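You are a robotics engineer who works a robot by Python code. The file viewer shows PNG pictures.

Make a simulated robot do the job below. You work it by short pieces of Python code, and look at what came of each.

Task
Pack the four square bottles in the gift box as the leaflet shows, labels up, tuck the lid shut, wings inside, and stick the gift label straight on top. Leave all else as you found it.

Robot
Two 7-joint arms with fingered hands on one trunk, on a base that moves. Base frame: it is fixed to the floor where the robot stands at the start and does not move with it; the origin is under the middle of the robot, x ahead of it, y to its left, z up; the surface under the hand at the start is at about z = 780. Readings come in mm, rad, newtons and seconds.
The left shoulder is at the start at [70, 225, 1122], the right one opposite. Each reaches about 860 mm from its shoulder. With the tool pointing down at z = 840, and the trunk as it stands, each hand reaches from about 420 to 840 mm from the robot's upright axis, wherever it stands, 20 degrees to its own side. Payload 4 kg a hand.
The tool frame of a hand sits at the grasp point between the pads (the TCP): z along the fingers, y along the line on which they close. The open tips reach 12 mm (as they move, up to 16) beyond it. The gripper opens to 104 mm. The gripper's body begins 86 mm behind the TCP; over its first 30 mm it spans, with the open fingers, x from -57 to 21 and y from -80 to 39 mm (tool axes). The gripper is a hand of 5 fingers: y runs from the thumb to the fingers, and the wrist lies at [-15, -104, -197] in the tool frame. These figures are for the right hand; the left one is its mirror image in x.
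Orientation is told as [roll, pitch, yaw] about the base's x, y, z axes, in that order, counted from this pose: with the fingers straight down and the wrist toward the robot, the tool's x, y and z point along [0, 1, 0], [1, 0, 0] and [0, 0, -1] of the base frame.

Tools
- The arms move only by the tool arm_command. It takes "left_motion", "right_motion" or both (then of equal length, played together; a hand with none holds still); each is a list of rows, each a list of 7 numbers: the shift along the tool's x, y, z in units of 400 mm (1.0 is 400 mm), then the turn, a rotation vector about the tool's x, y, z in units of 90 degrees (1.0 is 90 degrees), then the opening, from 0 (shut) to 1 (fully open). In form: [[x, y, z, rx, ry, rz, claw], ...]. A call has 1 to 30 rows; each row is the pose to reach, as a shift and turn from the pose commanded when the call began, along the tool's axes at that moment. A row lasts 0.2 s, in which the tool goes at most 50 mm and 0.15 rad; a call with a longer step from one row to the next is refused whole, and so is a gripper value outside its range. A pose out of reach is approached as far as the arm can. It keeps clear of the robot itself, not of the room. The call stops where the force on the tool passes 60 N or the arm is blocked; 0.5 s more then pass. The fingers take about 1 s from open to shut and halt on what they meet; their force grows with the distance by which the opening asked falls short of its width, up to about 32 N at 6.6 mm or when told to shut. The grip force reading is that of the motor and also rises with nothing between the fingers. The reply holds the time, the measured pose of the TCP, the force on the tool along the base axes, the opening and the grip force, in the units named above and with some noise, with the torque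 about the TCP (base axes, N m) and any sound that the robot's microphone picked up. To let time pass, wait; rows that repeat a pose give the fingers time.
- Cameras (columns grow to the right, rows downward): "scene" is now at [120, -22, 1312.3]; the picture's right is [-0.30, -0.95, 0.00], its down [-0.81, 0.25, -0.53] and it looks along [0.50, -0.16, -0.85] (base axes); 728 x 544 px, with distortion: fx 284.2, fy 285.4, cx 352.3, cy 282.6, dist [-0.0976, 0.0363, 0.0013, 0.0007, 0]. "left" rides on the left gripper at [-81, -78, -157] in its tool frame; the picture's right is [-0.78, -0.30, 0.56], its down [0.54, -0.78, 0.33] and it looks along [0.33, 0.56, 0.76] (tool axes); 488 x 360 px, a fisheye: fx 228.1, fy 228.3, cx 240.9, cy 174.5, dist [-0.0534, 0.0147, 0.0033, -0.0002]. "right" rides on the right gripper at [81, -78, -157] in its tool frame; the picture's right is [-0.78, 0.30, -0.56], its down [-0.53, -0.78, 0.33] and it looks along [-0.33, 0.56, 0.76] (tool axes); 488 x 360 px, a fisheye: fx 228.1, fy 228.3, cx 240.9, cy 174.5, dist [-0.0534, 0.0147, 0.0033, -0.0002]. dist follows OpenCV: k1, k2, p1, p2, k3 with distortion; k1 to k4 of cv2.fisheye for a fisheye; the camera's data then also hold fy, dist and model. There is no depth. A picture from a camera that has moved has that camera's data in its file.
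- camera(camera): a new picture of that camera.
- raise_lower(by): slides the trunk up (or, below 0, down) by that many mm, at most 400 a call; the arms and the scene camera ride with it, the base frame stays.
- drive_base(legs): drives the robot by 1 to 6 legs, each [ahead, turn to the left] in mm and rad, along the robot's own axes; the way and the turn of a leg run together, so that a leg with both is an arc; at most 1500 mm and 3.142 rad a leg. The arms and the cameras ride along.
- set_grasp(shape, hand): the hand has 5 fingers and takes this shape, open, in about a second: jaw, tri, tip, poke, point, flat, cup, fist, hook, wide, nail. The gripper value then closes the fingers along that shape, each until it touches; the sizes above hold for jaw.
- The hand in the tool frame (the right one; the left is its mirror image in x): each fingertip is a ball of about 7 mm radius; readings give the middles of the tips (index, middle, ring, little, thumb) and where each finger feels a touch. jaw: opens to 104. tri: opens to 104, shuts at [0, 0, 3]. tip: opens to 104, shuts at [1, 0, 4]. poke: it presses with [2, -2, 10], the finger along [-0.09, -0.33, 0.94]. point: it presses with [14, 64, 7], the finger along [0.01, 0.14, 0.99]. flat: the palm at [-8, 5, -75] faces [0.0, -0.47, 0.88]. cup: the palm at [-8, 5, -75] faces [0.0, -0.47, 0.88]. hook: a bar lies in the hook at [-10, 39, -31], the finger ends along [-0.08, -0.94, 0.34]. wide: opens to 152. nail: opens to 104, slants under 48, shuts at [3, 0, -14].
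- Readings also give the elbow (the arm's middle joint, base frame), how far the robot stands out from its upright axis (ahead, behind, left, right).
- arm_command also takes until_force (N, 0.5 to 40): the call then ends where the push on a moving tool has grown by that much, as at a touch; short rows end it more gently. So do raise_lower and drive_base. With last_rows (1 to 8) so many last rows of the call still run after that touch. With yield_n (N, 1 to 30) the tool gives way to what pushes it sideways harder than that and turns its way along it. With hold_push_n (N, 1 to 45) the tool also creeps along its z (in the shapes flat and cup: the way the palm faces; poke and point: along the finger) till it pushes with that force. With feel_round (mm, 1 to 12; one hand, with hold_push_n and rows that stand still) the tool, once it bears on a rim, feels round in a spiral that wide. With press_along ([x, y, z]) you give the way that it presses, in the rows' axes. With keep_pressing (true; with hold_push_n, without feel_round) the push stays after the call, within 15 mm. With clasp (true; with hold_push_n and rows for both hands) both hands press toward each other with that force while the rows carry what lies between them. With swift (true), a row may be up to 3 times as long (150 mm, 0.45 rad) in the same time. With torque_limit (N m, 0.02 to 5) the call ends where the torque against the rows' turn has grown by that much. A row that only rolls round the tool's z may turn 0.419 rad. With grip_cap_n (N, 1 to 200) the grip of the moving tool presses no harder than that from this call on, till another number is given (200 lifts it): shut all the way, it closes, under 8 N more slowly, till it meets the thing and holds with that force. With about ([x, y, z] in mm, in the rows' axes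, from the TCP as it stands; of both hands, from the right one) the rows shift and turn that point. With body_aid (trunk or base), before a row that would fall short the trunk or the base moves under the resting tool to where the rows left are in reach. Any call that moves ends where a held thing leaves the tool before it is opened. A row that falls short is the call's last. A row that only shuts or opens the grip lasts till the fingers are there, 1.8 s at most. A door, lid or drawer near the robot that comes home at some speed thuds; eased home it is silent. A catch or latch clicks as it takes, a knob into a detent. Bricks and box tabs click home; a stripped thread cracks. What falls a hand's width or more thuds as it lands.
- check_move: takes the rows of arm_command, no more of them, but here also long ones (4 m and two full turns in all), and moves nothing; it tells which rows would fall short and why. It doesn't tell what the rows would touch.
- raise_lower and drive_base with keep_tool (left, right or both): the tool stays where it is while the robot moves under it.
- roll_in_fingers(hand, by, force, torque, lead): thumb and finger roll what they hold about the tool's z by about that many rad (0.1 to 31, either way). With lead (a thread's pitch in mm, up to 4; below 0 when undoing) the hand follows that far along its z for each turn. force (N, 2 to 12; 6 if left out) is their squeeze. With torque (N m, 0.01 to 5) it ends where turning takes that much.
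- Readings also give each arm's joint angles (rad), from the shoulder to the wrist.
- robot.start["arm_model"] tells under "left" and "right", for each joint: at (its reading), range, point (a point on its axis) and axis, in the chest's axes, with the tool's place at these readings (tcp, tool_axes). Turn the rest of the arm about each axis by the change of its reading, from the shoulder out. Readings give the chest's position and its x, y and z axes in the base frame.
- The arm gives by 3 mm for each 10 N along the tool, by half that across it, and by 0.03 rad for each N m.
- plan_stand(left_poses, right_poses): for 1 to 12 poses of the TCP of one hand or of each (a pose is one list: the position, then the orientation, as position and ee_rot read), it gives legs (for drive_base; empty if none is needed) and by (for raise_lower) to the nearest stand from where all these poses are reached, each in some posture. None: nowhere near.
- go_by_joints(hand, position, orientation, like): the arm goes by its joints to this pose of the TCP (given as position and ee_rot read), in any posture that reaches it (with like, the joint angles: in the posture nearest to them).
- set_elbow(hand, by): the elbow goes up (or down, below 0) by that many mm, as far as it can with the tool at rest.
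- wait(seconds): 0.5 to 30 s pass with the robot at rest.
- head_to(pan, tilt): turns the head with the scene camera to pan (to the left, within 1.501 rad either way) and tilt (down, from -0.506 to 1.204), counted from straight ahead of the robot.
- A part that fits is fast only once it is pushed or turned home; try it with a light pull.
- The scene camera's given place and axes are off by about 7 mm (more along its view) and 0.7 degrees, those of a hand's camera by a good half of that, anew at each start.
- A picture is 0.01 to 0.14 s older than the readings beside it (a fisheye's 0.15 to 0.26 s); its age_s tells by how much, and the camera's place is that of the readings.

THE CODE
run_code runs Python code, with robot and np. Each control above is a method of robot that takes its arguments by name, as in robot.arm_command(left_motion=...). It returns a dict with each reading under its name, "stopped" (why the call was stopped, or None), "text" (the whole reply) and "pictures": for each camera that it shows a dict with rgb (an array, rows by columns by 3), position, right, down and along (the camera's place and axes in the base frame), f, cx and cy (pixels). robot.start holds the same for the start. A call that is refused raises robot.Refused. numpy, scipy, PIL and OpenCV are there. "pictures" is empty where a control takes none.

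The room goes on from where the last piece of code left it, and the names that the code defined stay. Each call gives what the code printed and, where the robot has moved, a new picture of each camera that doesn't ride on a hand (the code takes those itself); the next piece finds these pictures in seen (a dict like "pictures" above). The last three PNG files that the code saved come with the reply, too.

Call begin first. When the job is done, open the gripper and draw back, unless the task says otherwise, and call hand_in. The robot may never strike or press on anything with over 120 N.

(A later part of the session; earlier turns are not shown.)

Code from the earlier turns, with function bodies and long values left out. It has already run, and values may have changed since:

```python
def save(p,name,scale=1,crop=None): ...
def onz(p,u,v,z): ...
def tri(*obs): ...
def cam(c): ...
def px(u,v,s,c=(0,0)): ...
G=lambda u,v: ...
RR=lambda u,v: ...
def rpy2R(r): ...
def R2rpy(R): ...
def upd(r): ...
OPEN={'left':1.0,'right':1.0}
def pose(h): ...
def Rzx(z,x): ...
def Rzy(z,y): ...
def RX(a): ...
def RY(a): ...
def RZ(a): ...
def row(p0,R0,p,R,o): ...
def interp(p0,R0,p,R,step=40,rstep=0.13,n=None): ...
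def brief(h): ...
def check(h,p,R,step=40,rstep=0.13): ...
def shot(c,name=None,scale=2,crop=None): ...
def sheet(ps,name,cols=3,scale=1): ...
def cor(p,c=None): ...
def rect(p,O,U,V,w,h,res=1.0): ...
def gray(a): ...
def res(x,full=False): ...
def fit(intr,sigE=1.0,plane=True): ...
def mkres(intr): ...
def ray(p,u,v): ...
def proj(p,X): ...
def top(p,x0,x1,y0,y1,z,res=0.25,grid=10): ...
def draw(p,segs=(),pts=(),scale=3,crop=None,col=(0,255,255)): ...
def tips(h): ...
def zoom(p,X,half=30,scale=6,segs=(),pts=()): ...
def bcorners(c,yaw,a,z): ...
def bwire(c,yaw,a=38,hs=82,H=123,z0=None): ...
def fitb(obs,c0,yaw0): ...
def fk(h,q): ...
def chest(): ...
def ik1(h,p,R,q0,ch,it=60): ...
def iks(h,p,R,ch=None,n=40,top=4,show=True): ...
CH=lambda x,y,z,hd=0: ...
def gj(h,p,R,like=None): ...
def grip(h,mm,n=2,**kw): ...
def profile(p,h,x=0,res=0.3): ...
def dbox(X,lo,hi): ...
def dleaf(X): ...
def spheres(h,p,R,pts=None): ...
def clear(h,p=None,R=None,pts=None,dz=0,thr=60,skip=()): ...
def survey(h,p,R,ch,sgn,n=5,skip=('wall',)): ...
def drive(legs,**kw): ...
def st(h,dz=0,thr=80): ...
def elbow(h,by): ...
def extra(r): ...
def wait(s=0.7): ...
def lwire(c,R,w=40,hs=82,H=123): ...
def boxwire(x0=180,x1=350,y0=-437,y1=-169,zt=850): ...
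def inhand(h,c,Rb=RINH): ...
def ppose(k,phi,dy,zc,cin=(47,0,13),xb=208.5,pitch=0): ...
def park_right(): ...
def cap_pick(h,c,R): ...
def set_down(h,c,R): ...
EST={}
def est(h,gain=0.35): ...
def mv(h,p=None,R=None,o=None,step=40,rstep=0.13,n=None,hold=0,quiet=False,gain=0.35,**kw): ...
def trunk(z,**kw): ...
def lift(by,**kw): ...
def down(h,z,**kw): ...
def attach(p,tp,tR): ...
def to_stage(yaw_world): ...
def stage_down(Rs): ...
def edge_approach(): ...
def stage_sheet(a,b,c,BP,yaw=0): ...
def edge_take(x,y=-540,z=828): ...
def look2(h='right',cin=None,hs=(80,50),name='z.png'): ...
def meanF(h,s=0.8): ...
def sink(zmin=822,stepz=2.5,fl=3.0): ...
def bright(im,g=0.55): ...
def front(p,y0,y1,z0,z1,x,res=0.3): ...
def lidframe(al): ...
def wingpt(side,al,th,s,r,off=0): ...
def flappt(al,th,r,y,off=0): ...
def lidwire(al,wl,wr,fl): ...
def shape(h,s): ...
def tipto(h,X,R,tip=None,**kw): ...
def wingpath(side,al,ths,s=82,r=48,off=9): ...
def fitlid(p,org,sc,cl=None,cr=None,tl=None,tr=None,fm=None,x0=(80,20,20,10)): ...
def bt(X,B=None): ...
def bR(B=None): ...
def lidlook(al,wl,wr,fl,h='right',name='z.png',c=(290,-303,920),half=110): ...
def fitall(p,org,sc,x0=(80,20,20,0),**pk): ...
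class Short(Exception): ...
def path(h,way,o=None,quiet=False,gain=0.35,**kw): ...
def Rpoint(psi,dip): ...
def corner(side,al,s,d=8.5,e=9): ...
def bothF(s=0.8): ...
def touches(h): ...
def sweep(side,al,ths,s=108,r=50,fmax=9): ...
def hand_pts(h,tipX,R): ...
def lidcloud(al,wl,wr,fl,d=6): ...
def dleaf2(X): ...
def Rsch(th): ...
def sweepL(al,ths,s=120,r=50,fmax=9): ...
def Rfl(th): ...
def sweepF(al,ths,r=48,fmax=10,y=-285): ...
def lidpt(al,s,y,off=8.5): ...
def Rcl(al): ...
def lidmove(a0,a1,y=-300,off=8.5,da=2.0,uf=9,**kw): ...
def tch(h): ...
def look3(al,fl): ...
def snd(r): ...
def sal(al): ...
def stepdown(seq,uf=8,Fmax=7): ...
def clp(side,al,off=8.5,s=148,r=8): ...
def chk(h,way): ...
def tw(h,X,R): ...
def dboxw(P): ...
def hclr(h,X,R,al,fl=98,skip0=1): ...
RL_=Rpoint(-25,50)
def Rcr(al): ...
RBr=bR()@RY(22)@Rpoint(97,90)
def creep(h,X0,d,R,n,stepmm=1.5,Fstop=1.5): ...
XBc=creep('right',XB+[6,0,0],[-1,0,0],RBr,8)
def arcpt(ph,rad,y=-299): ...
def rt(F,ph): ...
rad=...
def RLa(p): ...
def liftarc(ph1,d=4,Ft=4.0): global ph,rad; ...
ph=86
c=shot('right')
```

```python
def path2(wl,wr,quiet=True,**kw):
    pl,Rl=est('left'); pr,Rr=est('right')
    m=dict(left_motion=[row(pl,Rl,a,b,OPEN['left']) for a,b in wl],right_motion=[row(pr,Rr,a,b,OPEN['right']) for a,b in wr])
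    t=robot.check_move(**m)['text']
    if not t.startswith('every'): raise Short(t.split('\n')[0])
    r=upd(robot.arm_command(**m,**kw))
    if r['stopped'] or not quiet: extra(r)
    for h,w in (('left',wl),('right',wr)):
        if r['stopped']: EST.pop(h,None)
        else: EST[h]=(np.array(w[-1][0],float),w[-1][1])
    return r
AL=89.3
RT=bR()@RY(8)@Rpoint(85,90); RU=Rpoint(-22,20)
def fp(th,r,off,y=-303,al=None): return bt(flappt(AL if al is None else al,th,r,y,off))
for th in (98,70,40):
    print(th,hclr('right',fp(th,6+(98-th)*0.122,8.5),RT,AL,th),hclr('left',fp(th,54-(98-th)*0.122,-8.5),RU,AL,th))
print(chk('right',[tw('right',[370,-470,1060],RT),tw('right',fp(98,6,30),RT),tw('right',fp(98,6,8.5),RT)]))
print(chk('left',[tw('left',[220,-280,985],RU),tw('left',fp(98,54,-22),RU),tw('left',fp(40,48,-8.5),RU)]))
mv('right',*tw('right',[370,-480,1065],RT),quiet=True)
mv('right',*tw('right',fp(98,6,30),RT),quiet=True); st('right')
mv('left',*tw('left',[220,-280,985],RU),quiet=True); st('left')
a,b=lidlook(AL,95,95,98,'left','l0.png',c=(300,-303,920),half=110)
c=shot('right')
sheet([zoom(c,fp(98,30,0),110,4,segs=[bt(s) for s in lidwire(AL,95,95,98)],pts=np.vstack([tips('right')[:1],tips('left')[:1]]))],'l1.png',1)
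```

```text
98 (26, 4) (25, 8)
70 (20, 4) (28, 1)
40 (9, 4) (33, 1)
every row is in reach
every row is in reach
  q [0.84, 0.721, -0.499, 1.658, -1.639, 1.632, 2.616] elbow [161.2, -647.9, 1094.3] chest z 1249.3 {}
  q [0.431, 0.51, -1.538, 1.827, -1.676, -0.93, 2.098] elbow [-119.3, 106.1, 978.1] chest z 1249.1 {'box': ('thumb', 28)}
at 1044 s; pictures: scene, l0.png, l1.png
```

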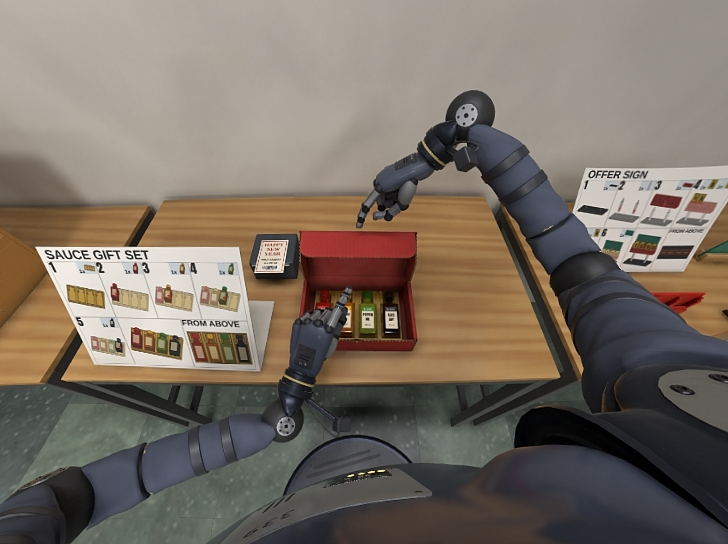

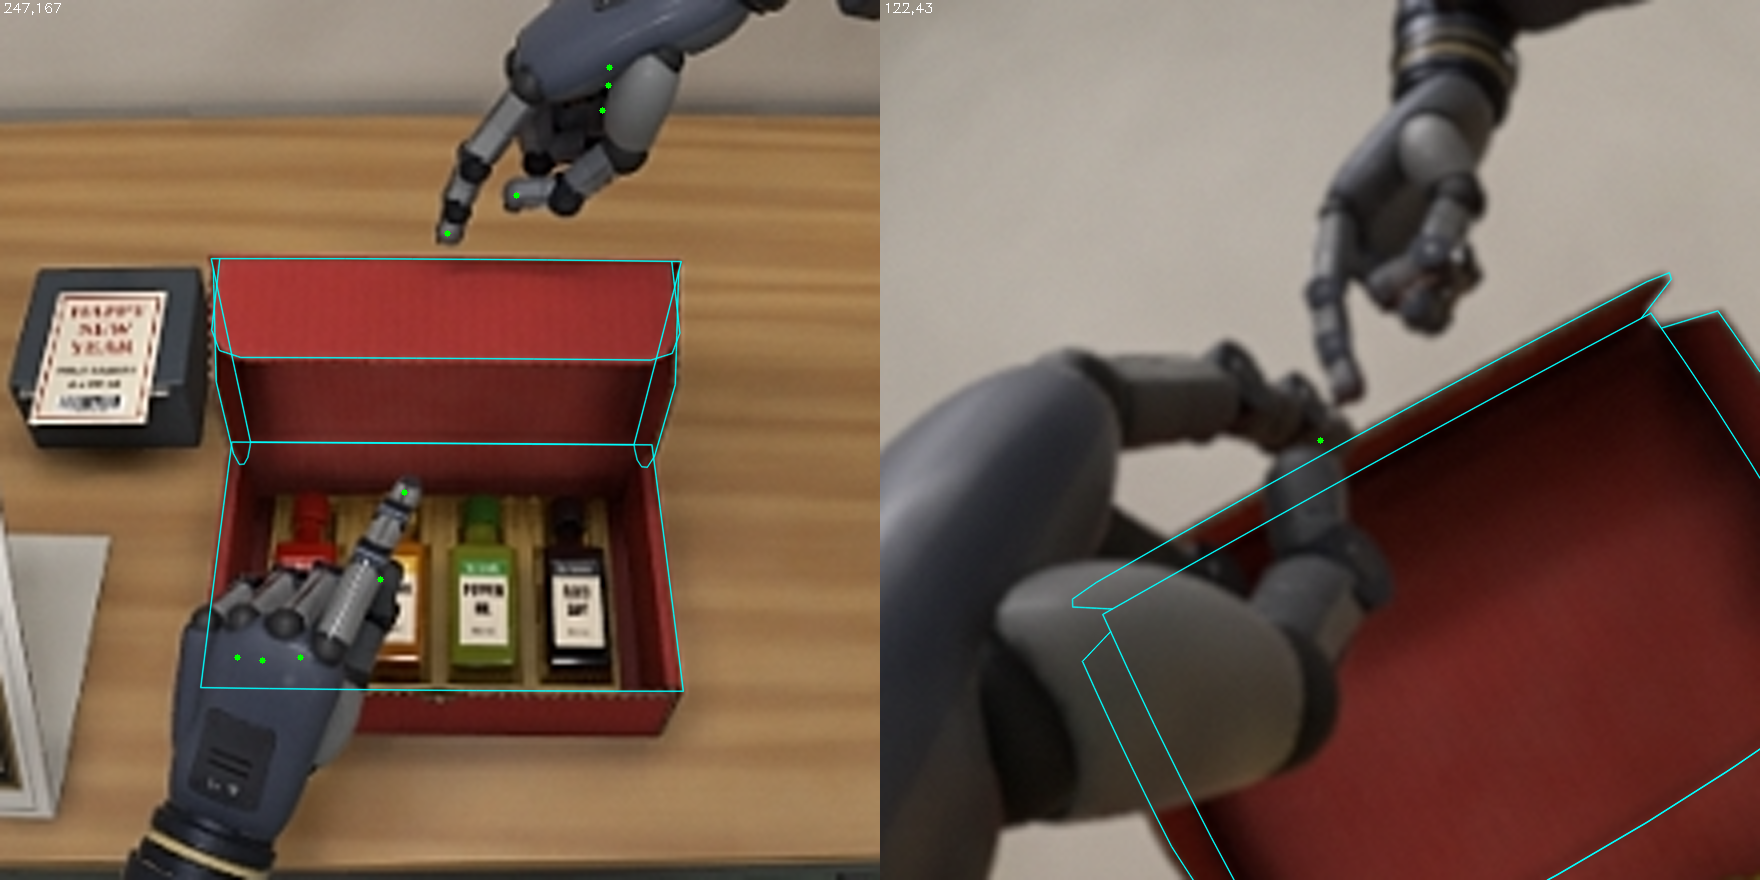

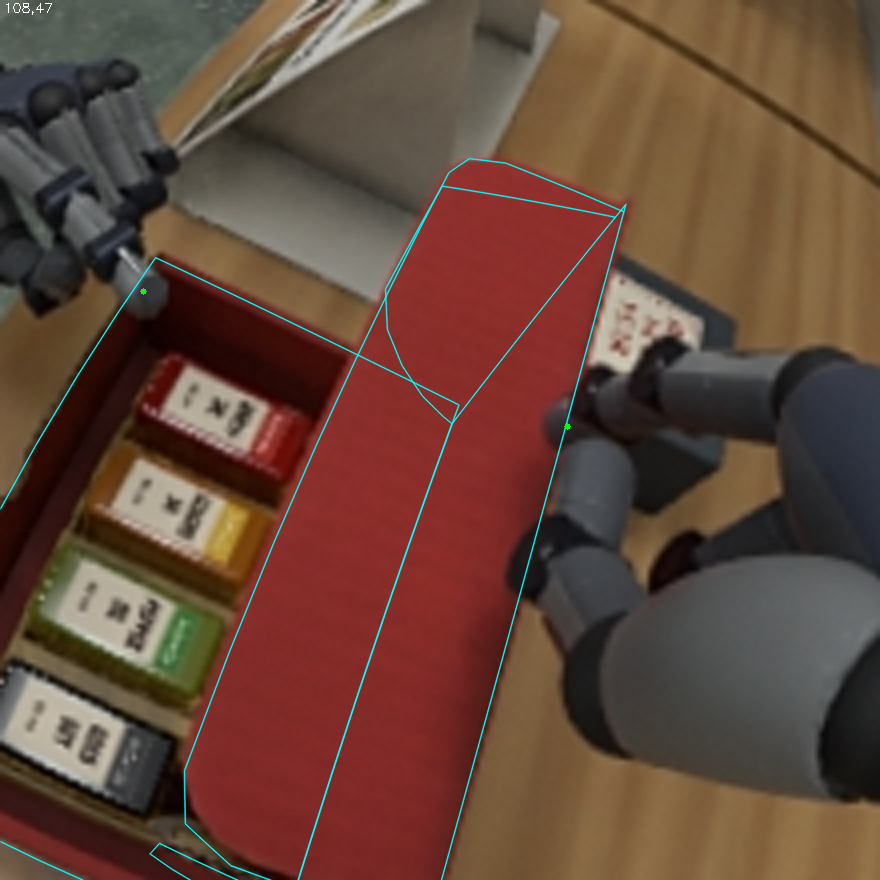

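```python
mv('left',*tw('left',fp(98,75,-22),RU),quiet=True)
mv('left',*tw('left',fp(98,52,-20),RU),quiet=True,step=10,until_force=4)
mv('right',*tw('right',fp(98,7,15),RT),quiet=True,step=5,until_force=4)
m=(fp(98,7,10)-fp(98,7,0))/10
XT=creep('right',fp(98,7,13),-m,RT,8,1.2)
XU=creep('left',fp(98,52,-15),m,RU,8,1.2)
print('off top',(XT-fp(98,7,0))@m,'off under',(XU-fp(98,52,0))@m)
def look4(th,al=None):
    al=AL if al is None else al
    W=[bt(s) for s in lidwire(al,95,95,th)]; P=np.vstack([tips('right')[:1],tips('left')[:1]])
    b=shot('scene'); a=shot('left'); c=shot('right')
    sheet([zoom(b,bt([300,-303,920]),100,3,segs=W,pts=P),zoom(a,fp(th,30,0,al=al),100,3,segs=W,pts=P),zoom(c,fp(th,30,0,al=al),100,3,segs=W,pts=P)],'l0.png',3)
    return a,b,c
a,b,c=look4(98)
```

```text
right contact [ 337.4 -301.  1020.3] [ 338.1 -302.1 1019. ] [[11.8, 67.0, 4.9], None, None, None, None] [-0.14 -0.71  1.41]
left contact [ 295.9 -300.4  994.2] [ 299.  -300.7  994. ] [[-11.9, 68.4, -14.8], None, None, None, None] [-0.09 -0.37 -0.52]
off top 6.999999999999999 off under -12.59999999999992
at 1058 s; pictures: scene, l0.png
```

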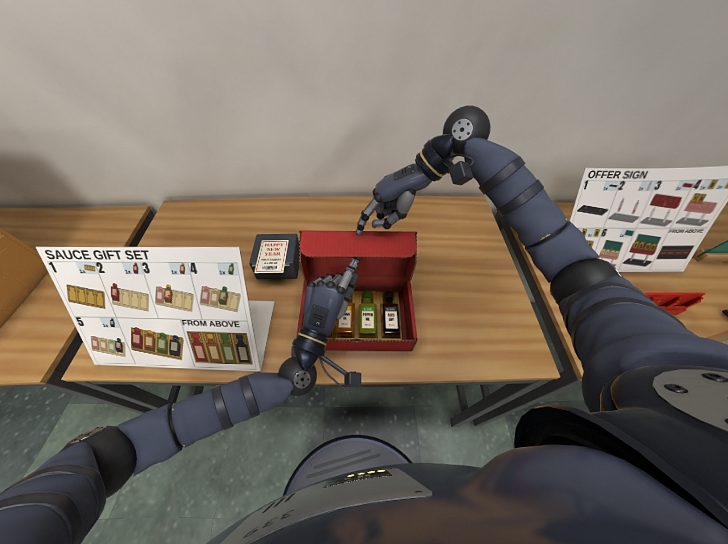

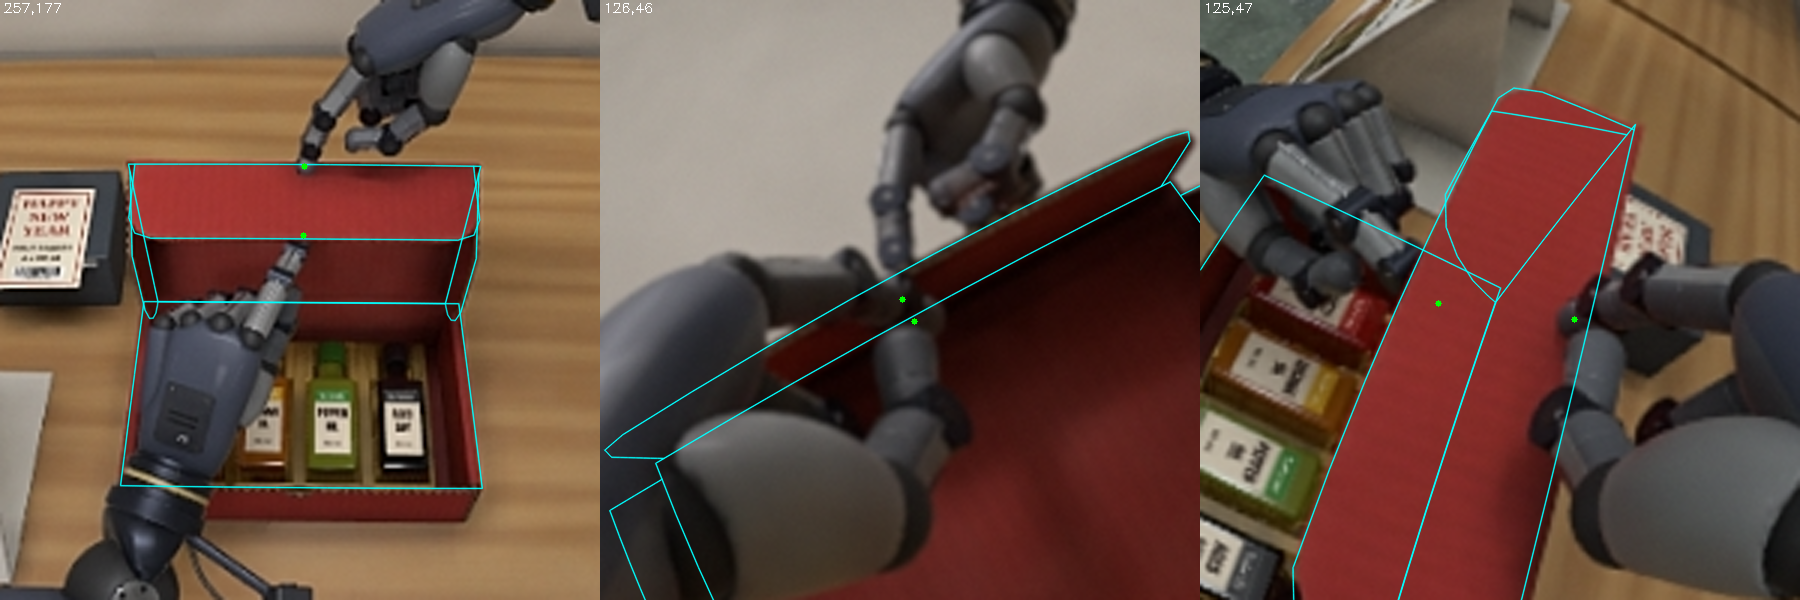

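```python
DE=0.0
def pts2(th):
    e,n=lidframe(AL)
    xr=fp(th,7+(98-th)*0.10,7.0)+DE*e
    xl=fp(th,52-max(0,75-th)*0.10,np.interp(th,[70,98],[-8.5,-12.6]))+DE*e
    return xl,xr
TH=98
def unfold(t1,d=6):
    global TH,DE
    while abs(TH-t1)>1e-6:
        t2=TH+np.clip(t1-TH,-d,d); ts=np.linspace(TH,t2,4)[1:]
        r=path2([tw('left',pts2(t)[0],RU) for t in ts],[tw('right',pts2(t)[1],RT) for t in ts],until_force=8); TH=t2
        FL,FR=bothF(0.8); m=(fp(TH,7,10)-fp(TH,7,0))/10; Fs=FL+FR
        print(TH,'DE',round(DE,1),'FL',FL,'n',round(FL@m,2),'FR',FR,'n',round(FR@m,2),'sum',Fs.round(1),tch('left')[0],tch('right')[0],r['stopped'])
        if r['stopped']: break
        DE+=np.clip((Fs[2]-1.0)*0.25,-0.8,0.8)
unfold(62)
a,b,c=look4(TH)
```

```text
92 DE 0.0 FL [-0.13  0.12 -0.27] n -0.26 FR [0.03 0.24 1.43] n 1.43 sum [-0.1  0.4  1.2] [-13.5, 67.3, -11.5] [11.1, 65.7, 5.3] None
86 DE 0.0 FL [-0.62 -0.05 -0.87] n -0.9 FR [ 0.47 -0.74  1.75] n 1.77 sum [-0.2 -0.8  0.9] [-13.0, 67.8, -13.1] [13.5, 64.2, 5.8] None
80 DE 0.0 FL [ 0.04  0.18 -1.09] n -1.07 FR [ 0.18 -0.23  1.84] n 1.85 sum [ 0.2 -0.1  0.8] [-10.5, 71.3, -3.9] [13.6, 63.9, 4.5] None
74 DE -0.1 FL [ 0.   -0.32 -2.04] n -1.97 FR [ 0.22 -0.15  2.04] n 2.03 sum [ 0.2 -0.5  0. ] [-12.0, 69.5, -3.0] [15.8, 64.6, 5.2] None
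68 DE -0.3 FL [ 0.16  0.74 -2.35] n -2.14 FR [ 0.07 -0.35  3.31] n 3.11 sum [0.2 0.4 1. ] [-10.4, 69.9, -2.4] [16.8, 66.0, 5.2] None
62 DE -0.3 FL [-1.22 -0.79 -2.4 ] n -2.69 FR [ 1.67 -0.03  3.22] n 3.63 sum [ 0.4 -0.8  0.8] [-10.6, 69.6, -2.7] [18.9, 67.0, 5.2] None
at 1069 s; pictures: scene, l0.png
```

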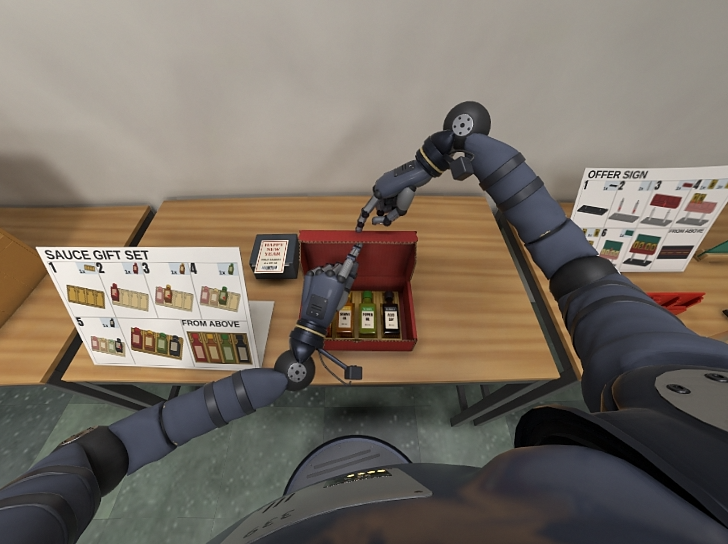

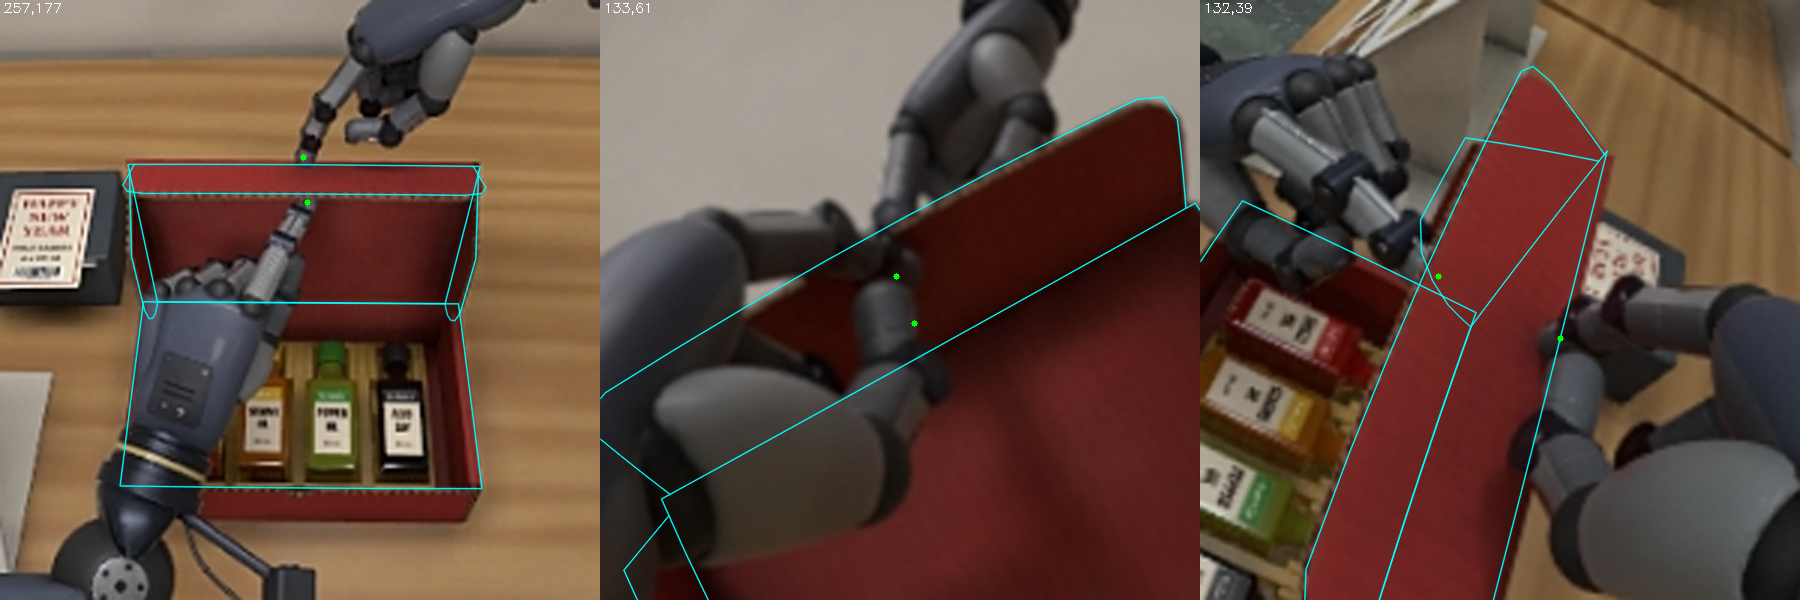

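```python
unfold(35,5.4)
a,b,c=look4(TH)
import shutil; shutil.copy('l0.png','l1.png')
unfold(80,7.5)
a,b,c=look4(TH)
```

```text
56.6 DE -0.4 FL [-2.22 -1.24 -2.91] n -3.64 FR [2.89 0.11 4.39] n 5.25 sum [ 0.7 -1.1  1.5] [-9.7, 68.6, 5.1] [19.3, 67.4, 3.8] None
51.2 DE -0.2 FL [-2.61 -0.36 -3.5 ] n -4.36 FR [ 2.97 -0.03  5.77] n 6.37 sum [ 0.4 -0.4  2.3] [-10.4, 68.8, 5.1] [18.2, 68.5, 5.0] None
45.800000000000004 DE 0.1 FL [-2.67  0.14 -3.49] n -4.37 FR [ 3.23 -1.03  7.54] n 7.7 sum [ 0.6 -0.9  4. ] [-9.5, 70.0, 5.1] [18.1, 68.5, 4.7] None
40.400000000000006 DE 0.8 FL [-2.56  0.6  -2.21] n -3.39 FR [3.61 0.07 6.27] n 6.84 sum [1.  0.7 4.1] [-11.3, 69.7, 5.6] [18.4, 68.0, 4.9] None
35.00000000000001 DE 1.6 FL [-2.9   0.18 -1.91] n -3.47 FR [3.56 1.17 3.91] n 5.16 sum [0.7 1.3 2. ] [-11.3, 69.0, 4.9] [19.0, 67.2, 4.8] None
42.50000000000001 DE 1.9 FL [-2.24 -0.03 -0.76] n -2.15 FR [1.98 0.35 2.71] n 3.29 sum [-0.3  0.3  2. ] [-9.5, 69.7, 5.4] [18.4, 67.7, 5.2] None
50.00000000000001 DE 2.1 FL [-0.92 -0.03 -0.43] n -0.92 FR [ 1.15 -0.19  0.98] n 1.49 sum [ 0.2 -0.2  0.6] [-9.6, 69.5, 4.6] [19.0, 67.8, 5.6] None
57.50000000000001 DE 2.0 FL [-0.12 -0.27 -0.01] n -0.07 FR [0.   0.14 0.17] n 0.14 sum [-0.1 -0.1  0.2] None None None
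65.0 DE 1.8 FL [-0.21  0.41 -0.18] n -0.25 FR [-0.03  0.06  0.12] n 0.1 sum [-0.2  0.5 -0.1] None None None
72.5 DE 1.5 FL [ 0.26  0.24 -0.12] n -0.04 FR [0.25 0.23 0.21] n 0.27 sum [0.5 0.5 0.1] None None None
80.0 DE 1.3 FL [-0.32 -0.07 -0.25] n -0.3 FR [-0.03 -0.19  0.3 ] n 0.29 sum [-0.4 -0.3  0. ] None None None
at 1090 s; pictures: scene, l1.png, l0.png
```

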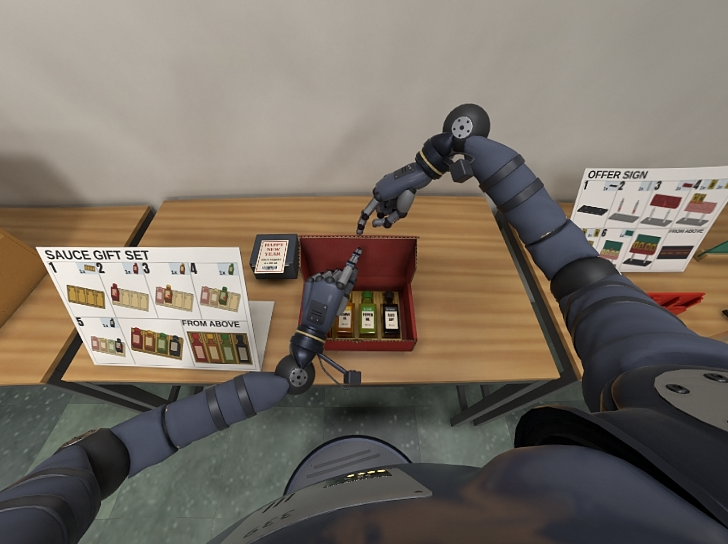

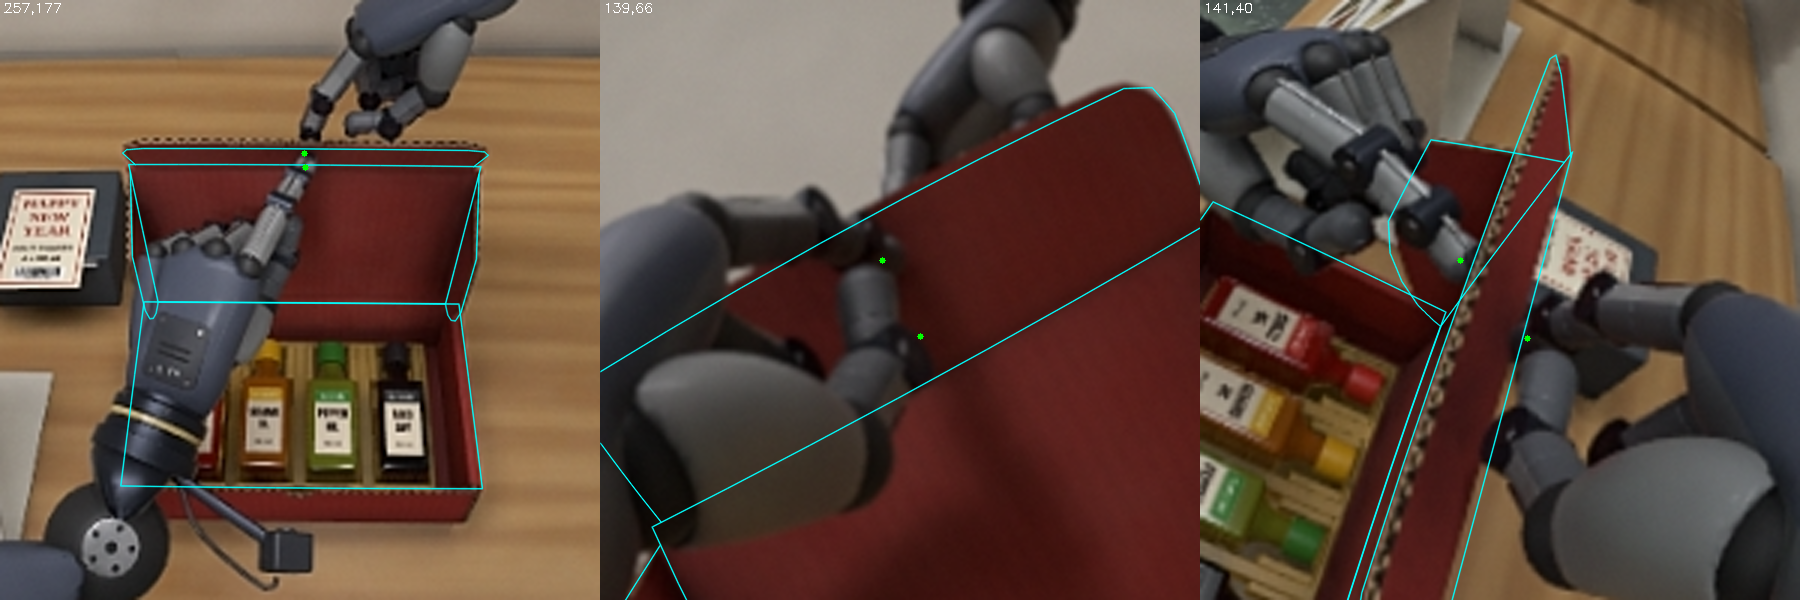

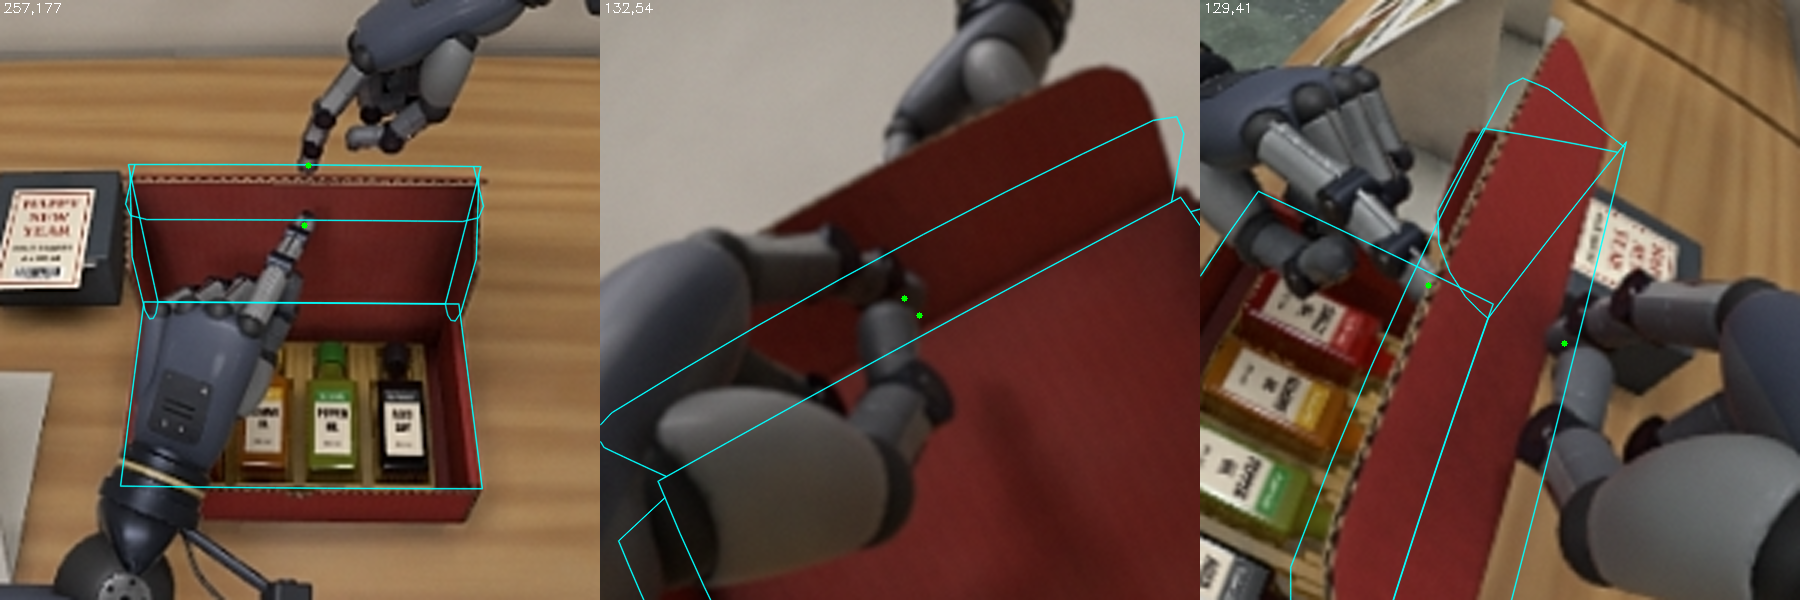

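```python
AL=86.7
a,b,c=look4(49); shutil.copy('l0.png','l1.png')
XP=lidpt(AL,122,-303,-9)
print([hclr('left',XP,RU,AL,th) for th in (49,100)],[hclr('right',fp(th,50,8.5),RT,AL,th) for th in (49,75,100)])
mv('left',*tw('left',[305,-301,975],RU),quiet=True,step=10,until_force=4)
XPc=creep('left',lidpt(AL,122,-303,-14),[1,0,0],RU,8,1.5)
mv('right',*tw('right',fp(49,12,24),RT),quiet=True,step=10,until_force=4)
mv('right',*tw('right',fp(49,52,20),RT),quiet=True,step=10,until_force=4)
m=(fp(49,7,10)-fp(49,7,0))/10
XT=creep('right',fp(49,52,14),-m,RT,10,1.5)
a,b,c=look4(49)
```

```text
[(20, 11), (20, 11)] [(17, 4), (23, 4), (25, 9)]
left contact [ 329.4 -300.9  971. ] [ 329.7 -300.5  968.5] [[-9.5, 68.4, 4.1], None, None, None, None] [-0.34  0.03 -0.39]
right contact [ 300.8 -300.5 1051.2] [ 302.  -303.4 1050.9] [[18.8, 66.7, 4.7], None, None, None, None] [ 0.32 -0.24  0.17]
at 1106 s; pictures: scene, l1.png, l0.png
```

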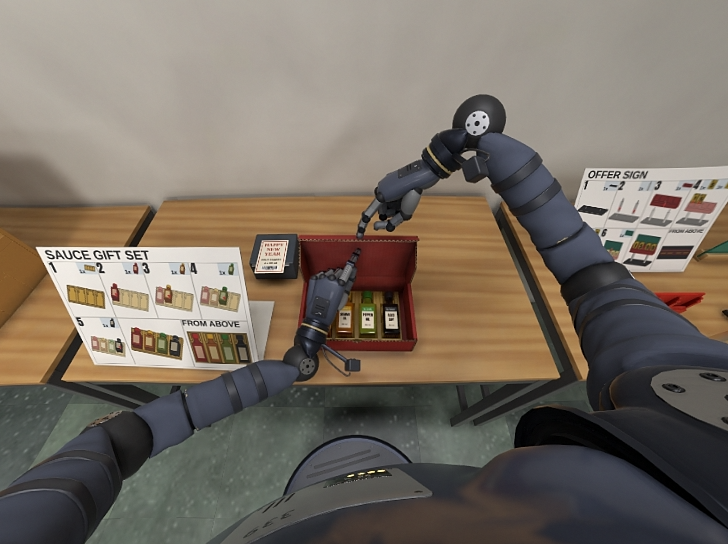

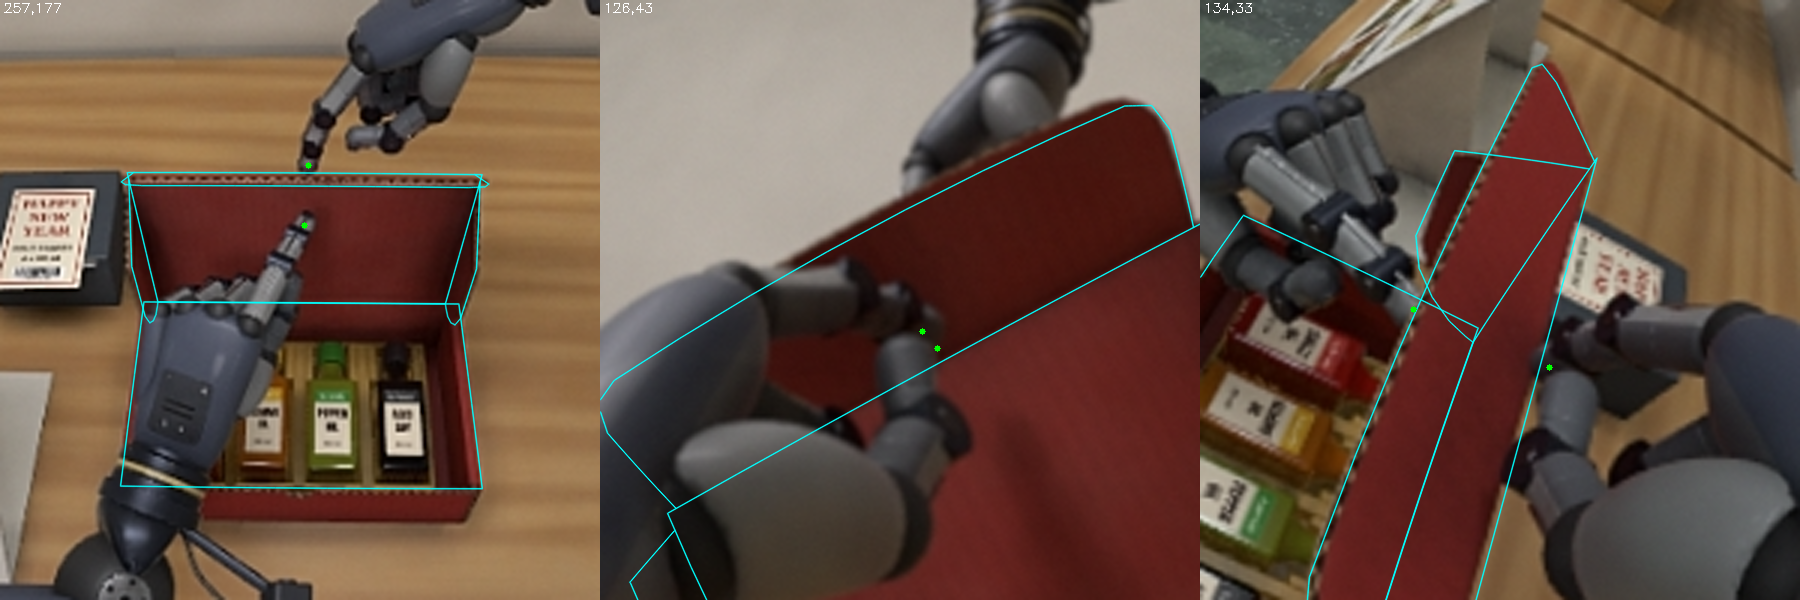

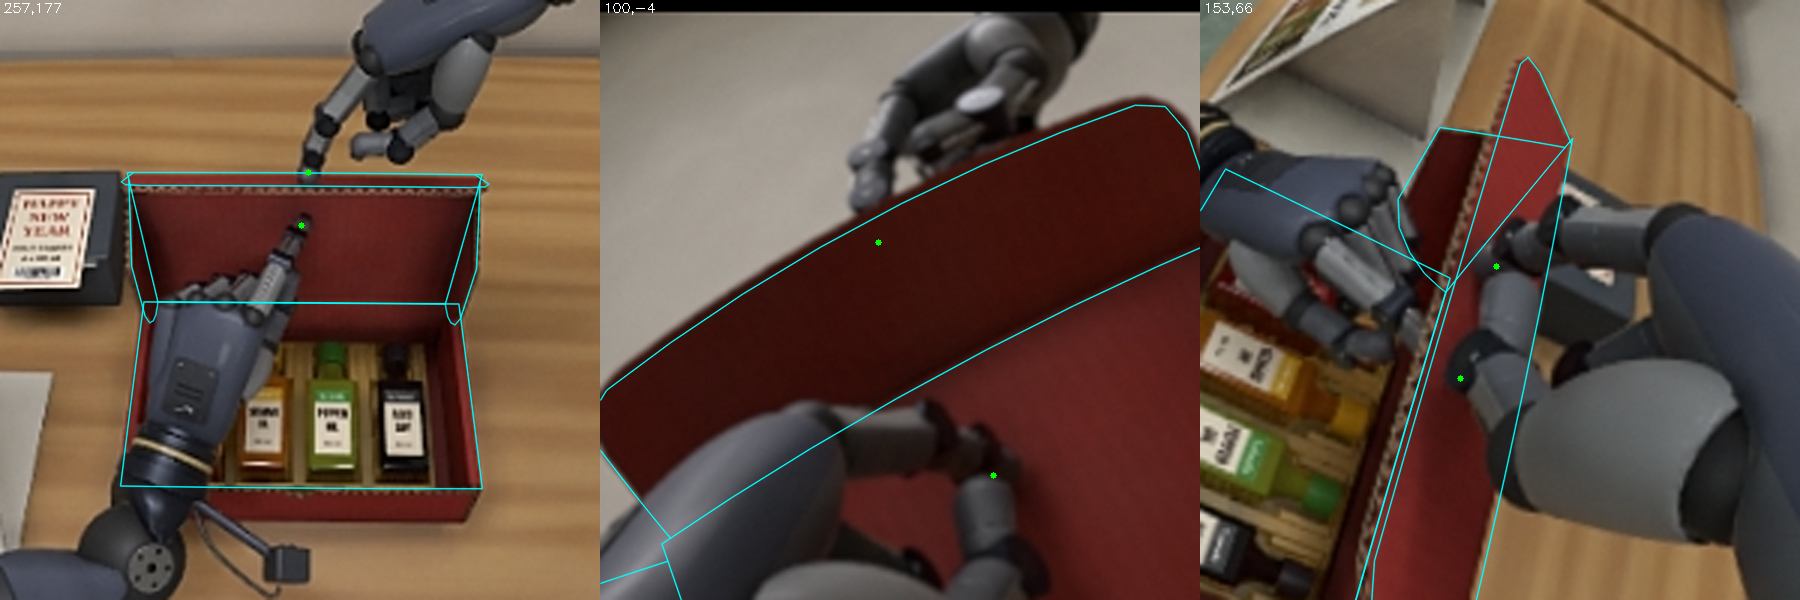

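```python
TH=51
def refold(t1,d=7):
    global TH
    while abs(TH-t1)>1e-6:
        t2=TH+np.clip(t1-TH,-d,d); ts=np.linspace(TH,t2,4)[1:]
        r=path('right',[tw('right',fp(t,52-(t-51)*0.11,7.0),RT) for t in ts],quiet=True,until_force=8); TH=t2
        FL,FR=bothF(1.0); m=(fp(TH,7,10)-fp(TH,7,0))/10
        print(TH,'FL',FL,'FR',FR,'n',round(FR@m,2),'M',round(FR@m*(52-(TH-51)*0.11)/1000,3),tch('right')[0],r['stopped'])
        if r['stopped']: break
refold(95,7.4)
a,b,c=look4(TH); shutil.copy('l0.png','l1.png')
refold(58,6.2)
a,b,c=look4(70)
```

```text
58.4 FL [-0.83  0.47 -0.31] FR [0.36 0.07 0.29] n 0.43 M 0.022 [18.3, 67.3, 5.2] None
65.8 FL [-1.33 -0.09 -0.38] FR [ 0.35 -0.08  1.3 ] n 1.34 M 0.067 [16.8, 65.5, 6.8] None
73.2 FL [-1.01  0.13 -0.34] FR [ 0.14 -0.25  1.92] n 1.9 M 0.094 [16.2, 64.2, 6.0] None
80.60000000000001 FL [-1.58  0.09 -0.42] FR [0.12 0.63 2.88] n 2.88 M 0.14 [13.9, 63.3, 5.3] None
88.00000000000001 FL [-0.9   0.19 -0.21] FR [-0.67  0.32  3.08] n 3.09 M 0.148 [11.3, 66.7, 5.8] None
95.0 FL [-0.21  0.02  0.13] FR [-1.18 -0.32  3.6 ] n 3.73 M 0.176 [10.7, 68.5, 4.6] None
88.8 FL [-0.08  0.34 -0.27] FR [-0.33  0.06  2.03] n 2.04 M 0.098 [12.5, 66.3, 4.9] None
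82.6 FL [-0.83 -0.1   0.07] FR [0.01 0.38 1.89] n 1.89 M 0.091 [12.6, 63.4, 6.4] None
76.39999999999999 FL [-0.43 -0.19 -0.28] FR [0.   0.11 1.34] n 1.32 M 0.065 [13.6, 61.9, 5.1] None
70.19999999999999 FL [-0.54  0.14 -0.28] FR [-0.01 -0.26  0.9 ] n 0.86 M 0.043 [15.4, 62.9, 5.3] None
63.999999999999986 FL [-0.25  0.25 -0.25] FR [ 0.11 -0.01  0.09] n 0.13 M 0.006 None None
58.0 FL [-0.1  -0.04  0.06] FR [-0.25  0.1   0.  ] n -0.12 M -0.006 None None
at 1131 s; pictures: scene, l1.png, l0.png
```

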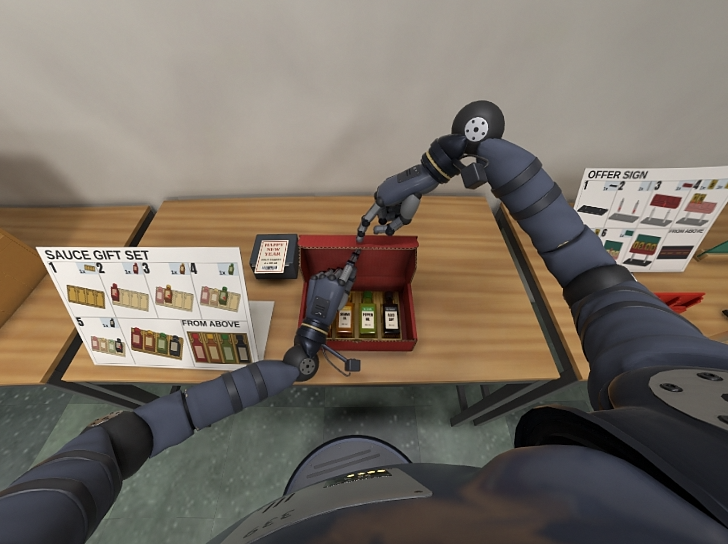

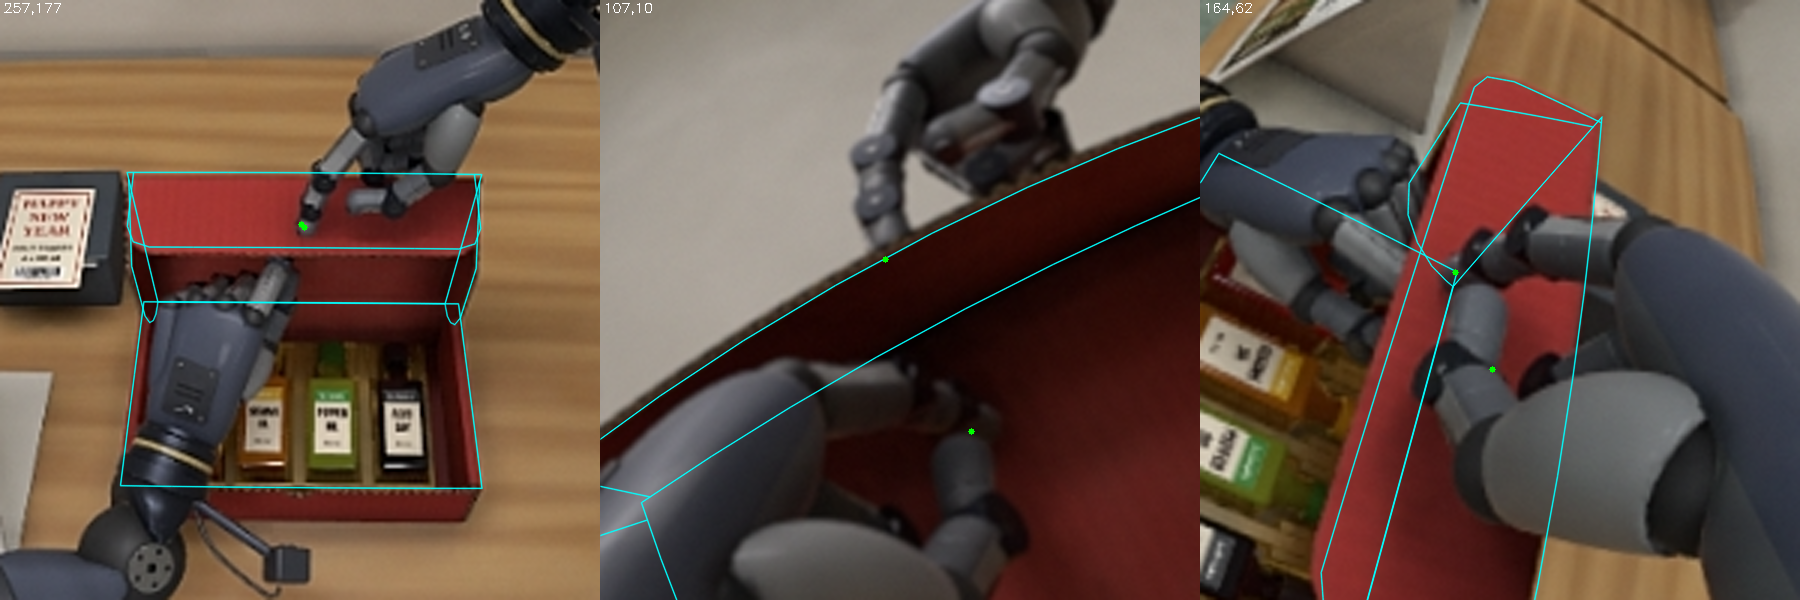

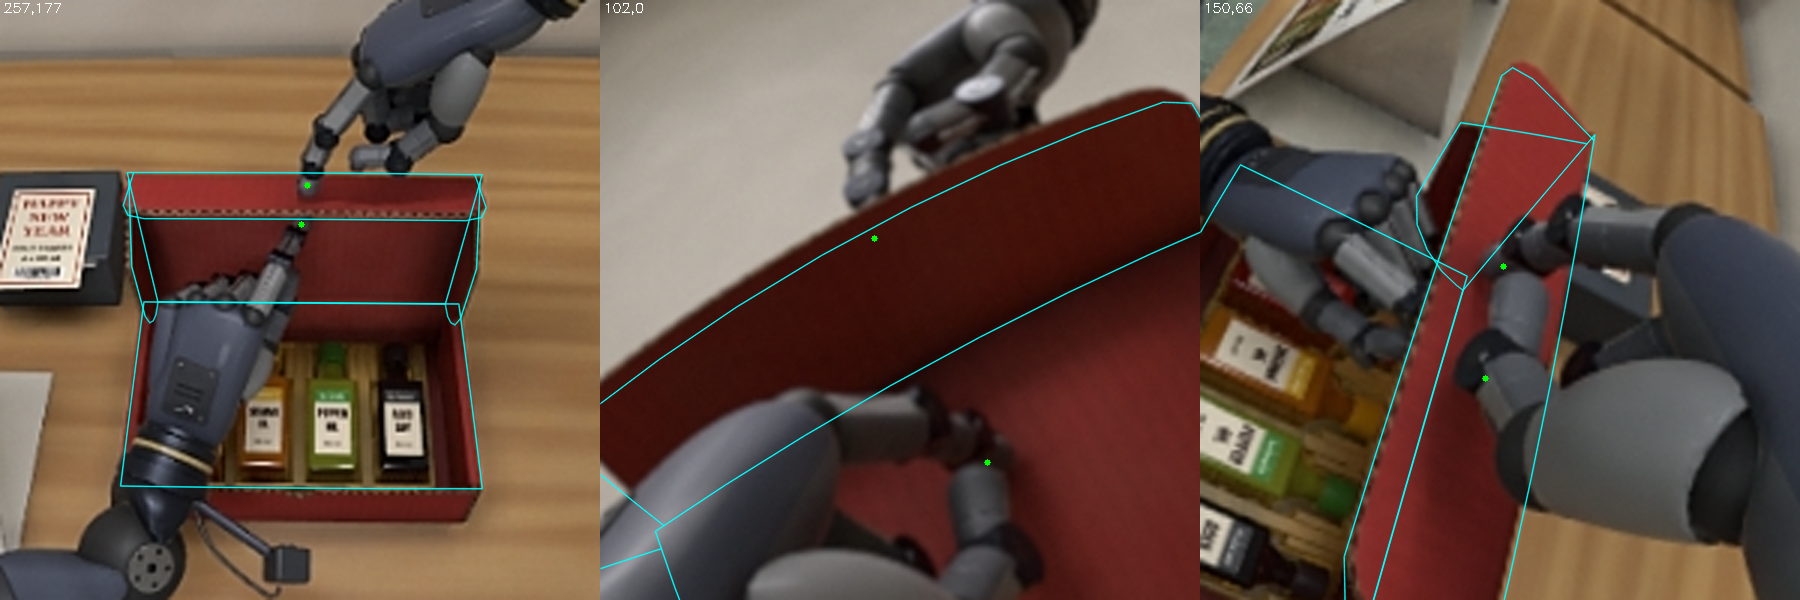

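```python
mv('left',*tw('left',[280,-295,965],RU),quiet=True,step=15,until_force=4)
mv('left',*tw('left',[190,-270,960],RU),quiet=True)
mv('left',*tw('left',[120,-270,900],RL_),quiet=True); st('left')
mv('right',*tw('right',[320,-303,1070],RT),quiet=True)
mv('right',*tw('right',[372,-303,1050],Rcr(87)),quiet=True)
print(chk('right',[tw('right',lidpt(al,sal(al),-303),Rcr(al)) for al in (92,80,60,40,25,15,0)]))
mv('right',*tw('right',lidpt(87,148,-303,22),Rcr(87)),quiet=True,step=10,until_force=4); st('right')
def lidmoveR(a0,a1,y=-303,off=7.5,da=2.0,uf=7,**kw):
    n=max(1,int(np.ceil(abs(a1-a0)/da)))
    return path('right',[tw('right',lidpt(al,sal(al),y,off),Rcr(al)) for al in np.linspace(a0,a1,n+1)[1:]],until_force=uf,quiet=True,**kw)
for a0,a1 in [(92,80),(80,70),(70,60),(60,50)]:
    r=lidmoveR(a0,a1); print(a1,r['stopped'],bothF()[1],tch('right'))
    if r['stopped']: break
st('right')
def look5(al,th):
    W=[bt(s) for s in lidwire(al,95,95,th)]; P=np.vstack([tips('right')[:1],tips('left')[:1]])
    b=shot('scene'); a=shot('left'); c=shot('right')
    sheet([zoom(b,bt([250,-303,880]),75,4,segs=W,pts=P),zoom(a,bt([190,-303,880]),150,2,segs=W,pts=P),zoom(c,bt([210,-303,880]),150,2,segs=W,pts=P)],'l0.png',3)
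    return a,b,c
a,b,c=look5(a1,65)
```

```text
q [0.271, 0.731, -1.597, 2.173, -1.126, -0.857, 1.534] elbow [-188.3, 154.0, 998.5] chest z 1249.9 {'table': ('thumb', 55), 'box': ('fing', 65)}
every row is in reach
  q [0.752, 0.738, -0.513, 1.7, -1.778, 1.525, 2.882] elbow [146.7, -658.0, 1076.9] chest z 1249.1 {}
80 None [ 0.13  0.08 -0.14] [None, None, None, None, None]
70 None [0.16 0.11 0.29] [[19.3, 60.7, 4.8], None, None, None, None]
60 None [0.98 0.65 0.44] [[17.5, 60.4, 4.1], None, None, None, None]
50 None [ 1.36 -0.27  0.46] [[18.4, 61.6, 4.1], None, None, None, None]
  q [0.332, 0.803, -0.349, 2.183, -2.018, 1.407, 3.011] elbow [66.2, -699.0, 1036.4] chest z 1251.2 {}
at 1149 s; pictures: scene, l0.png
```

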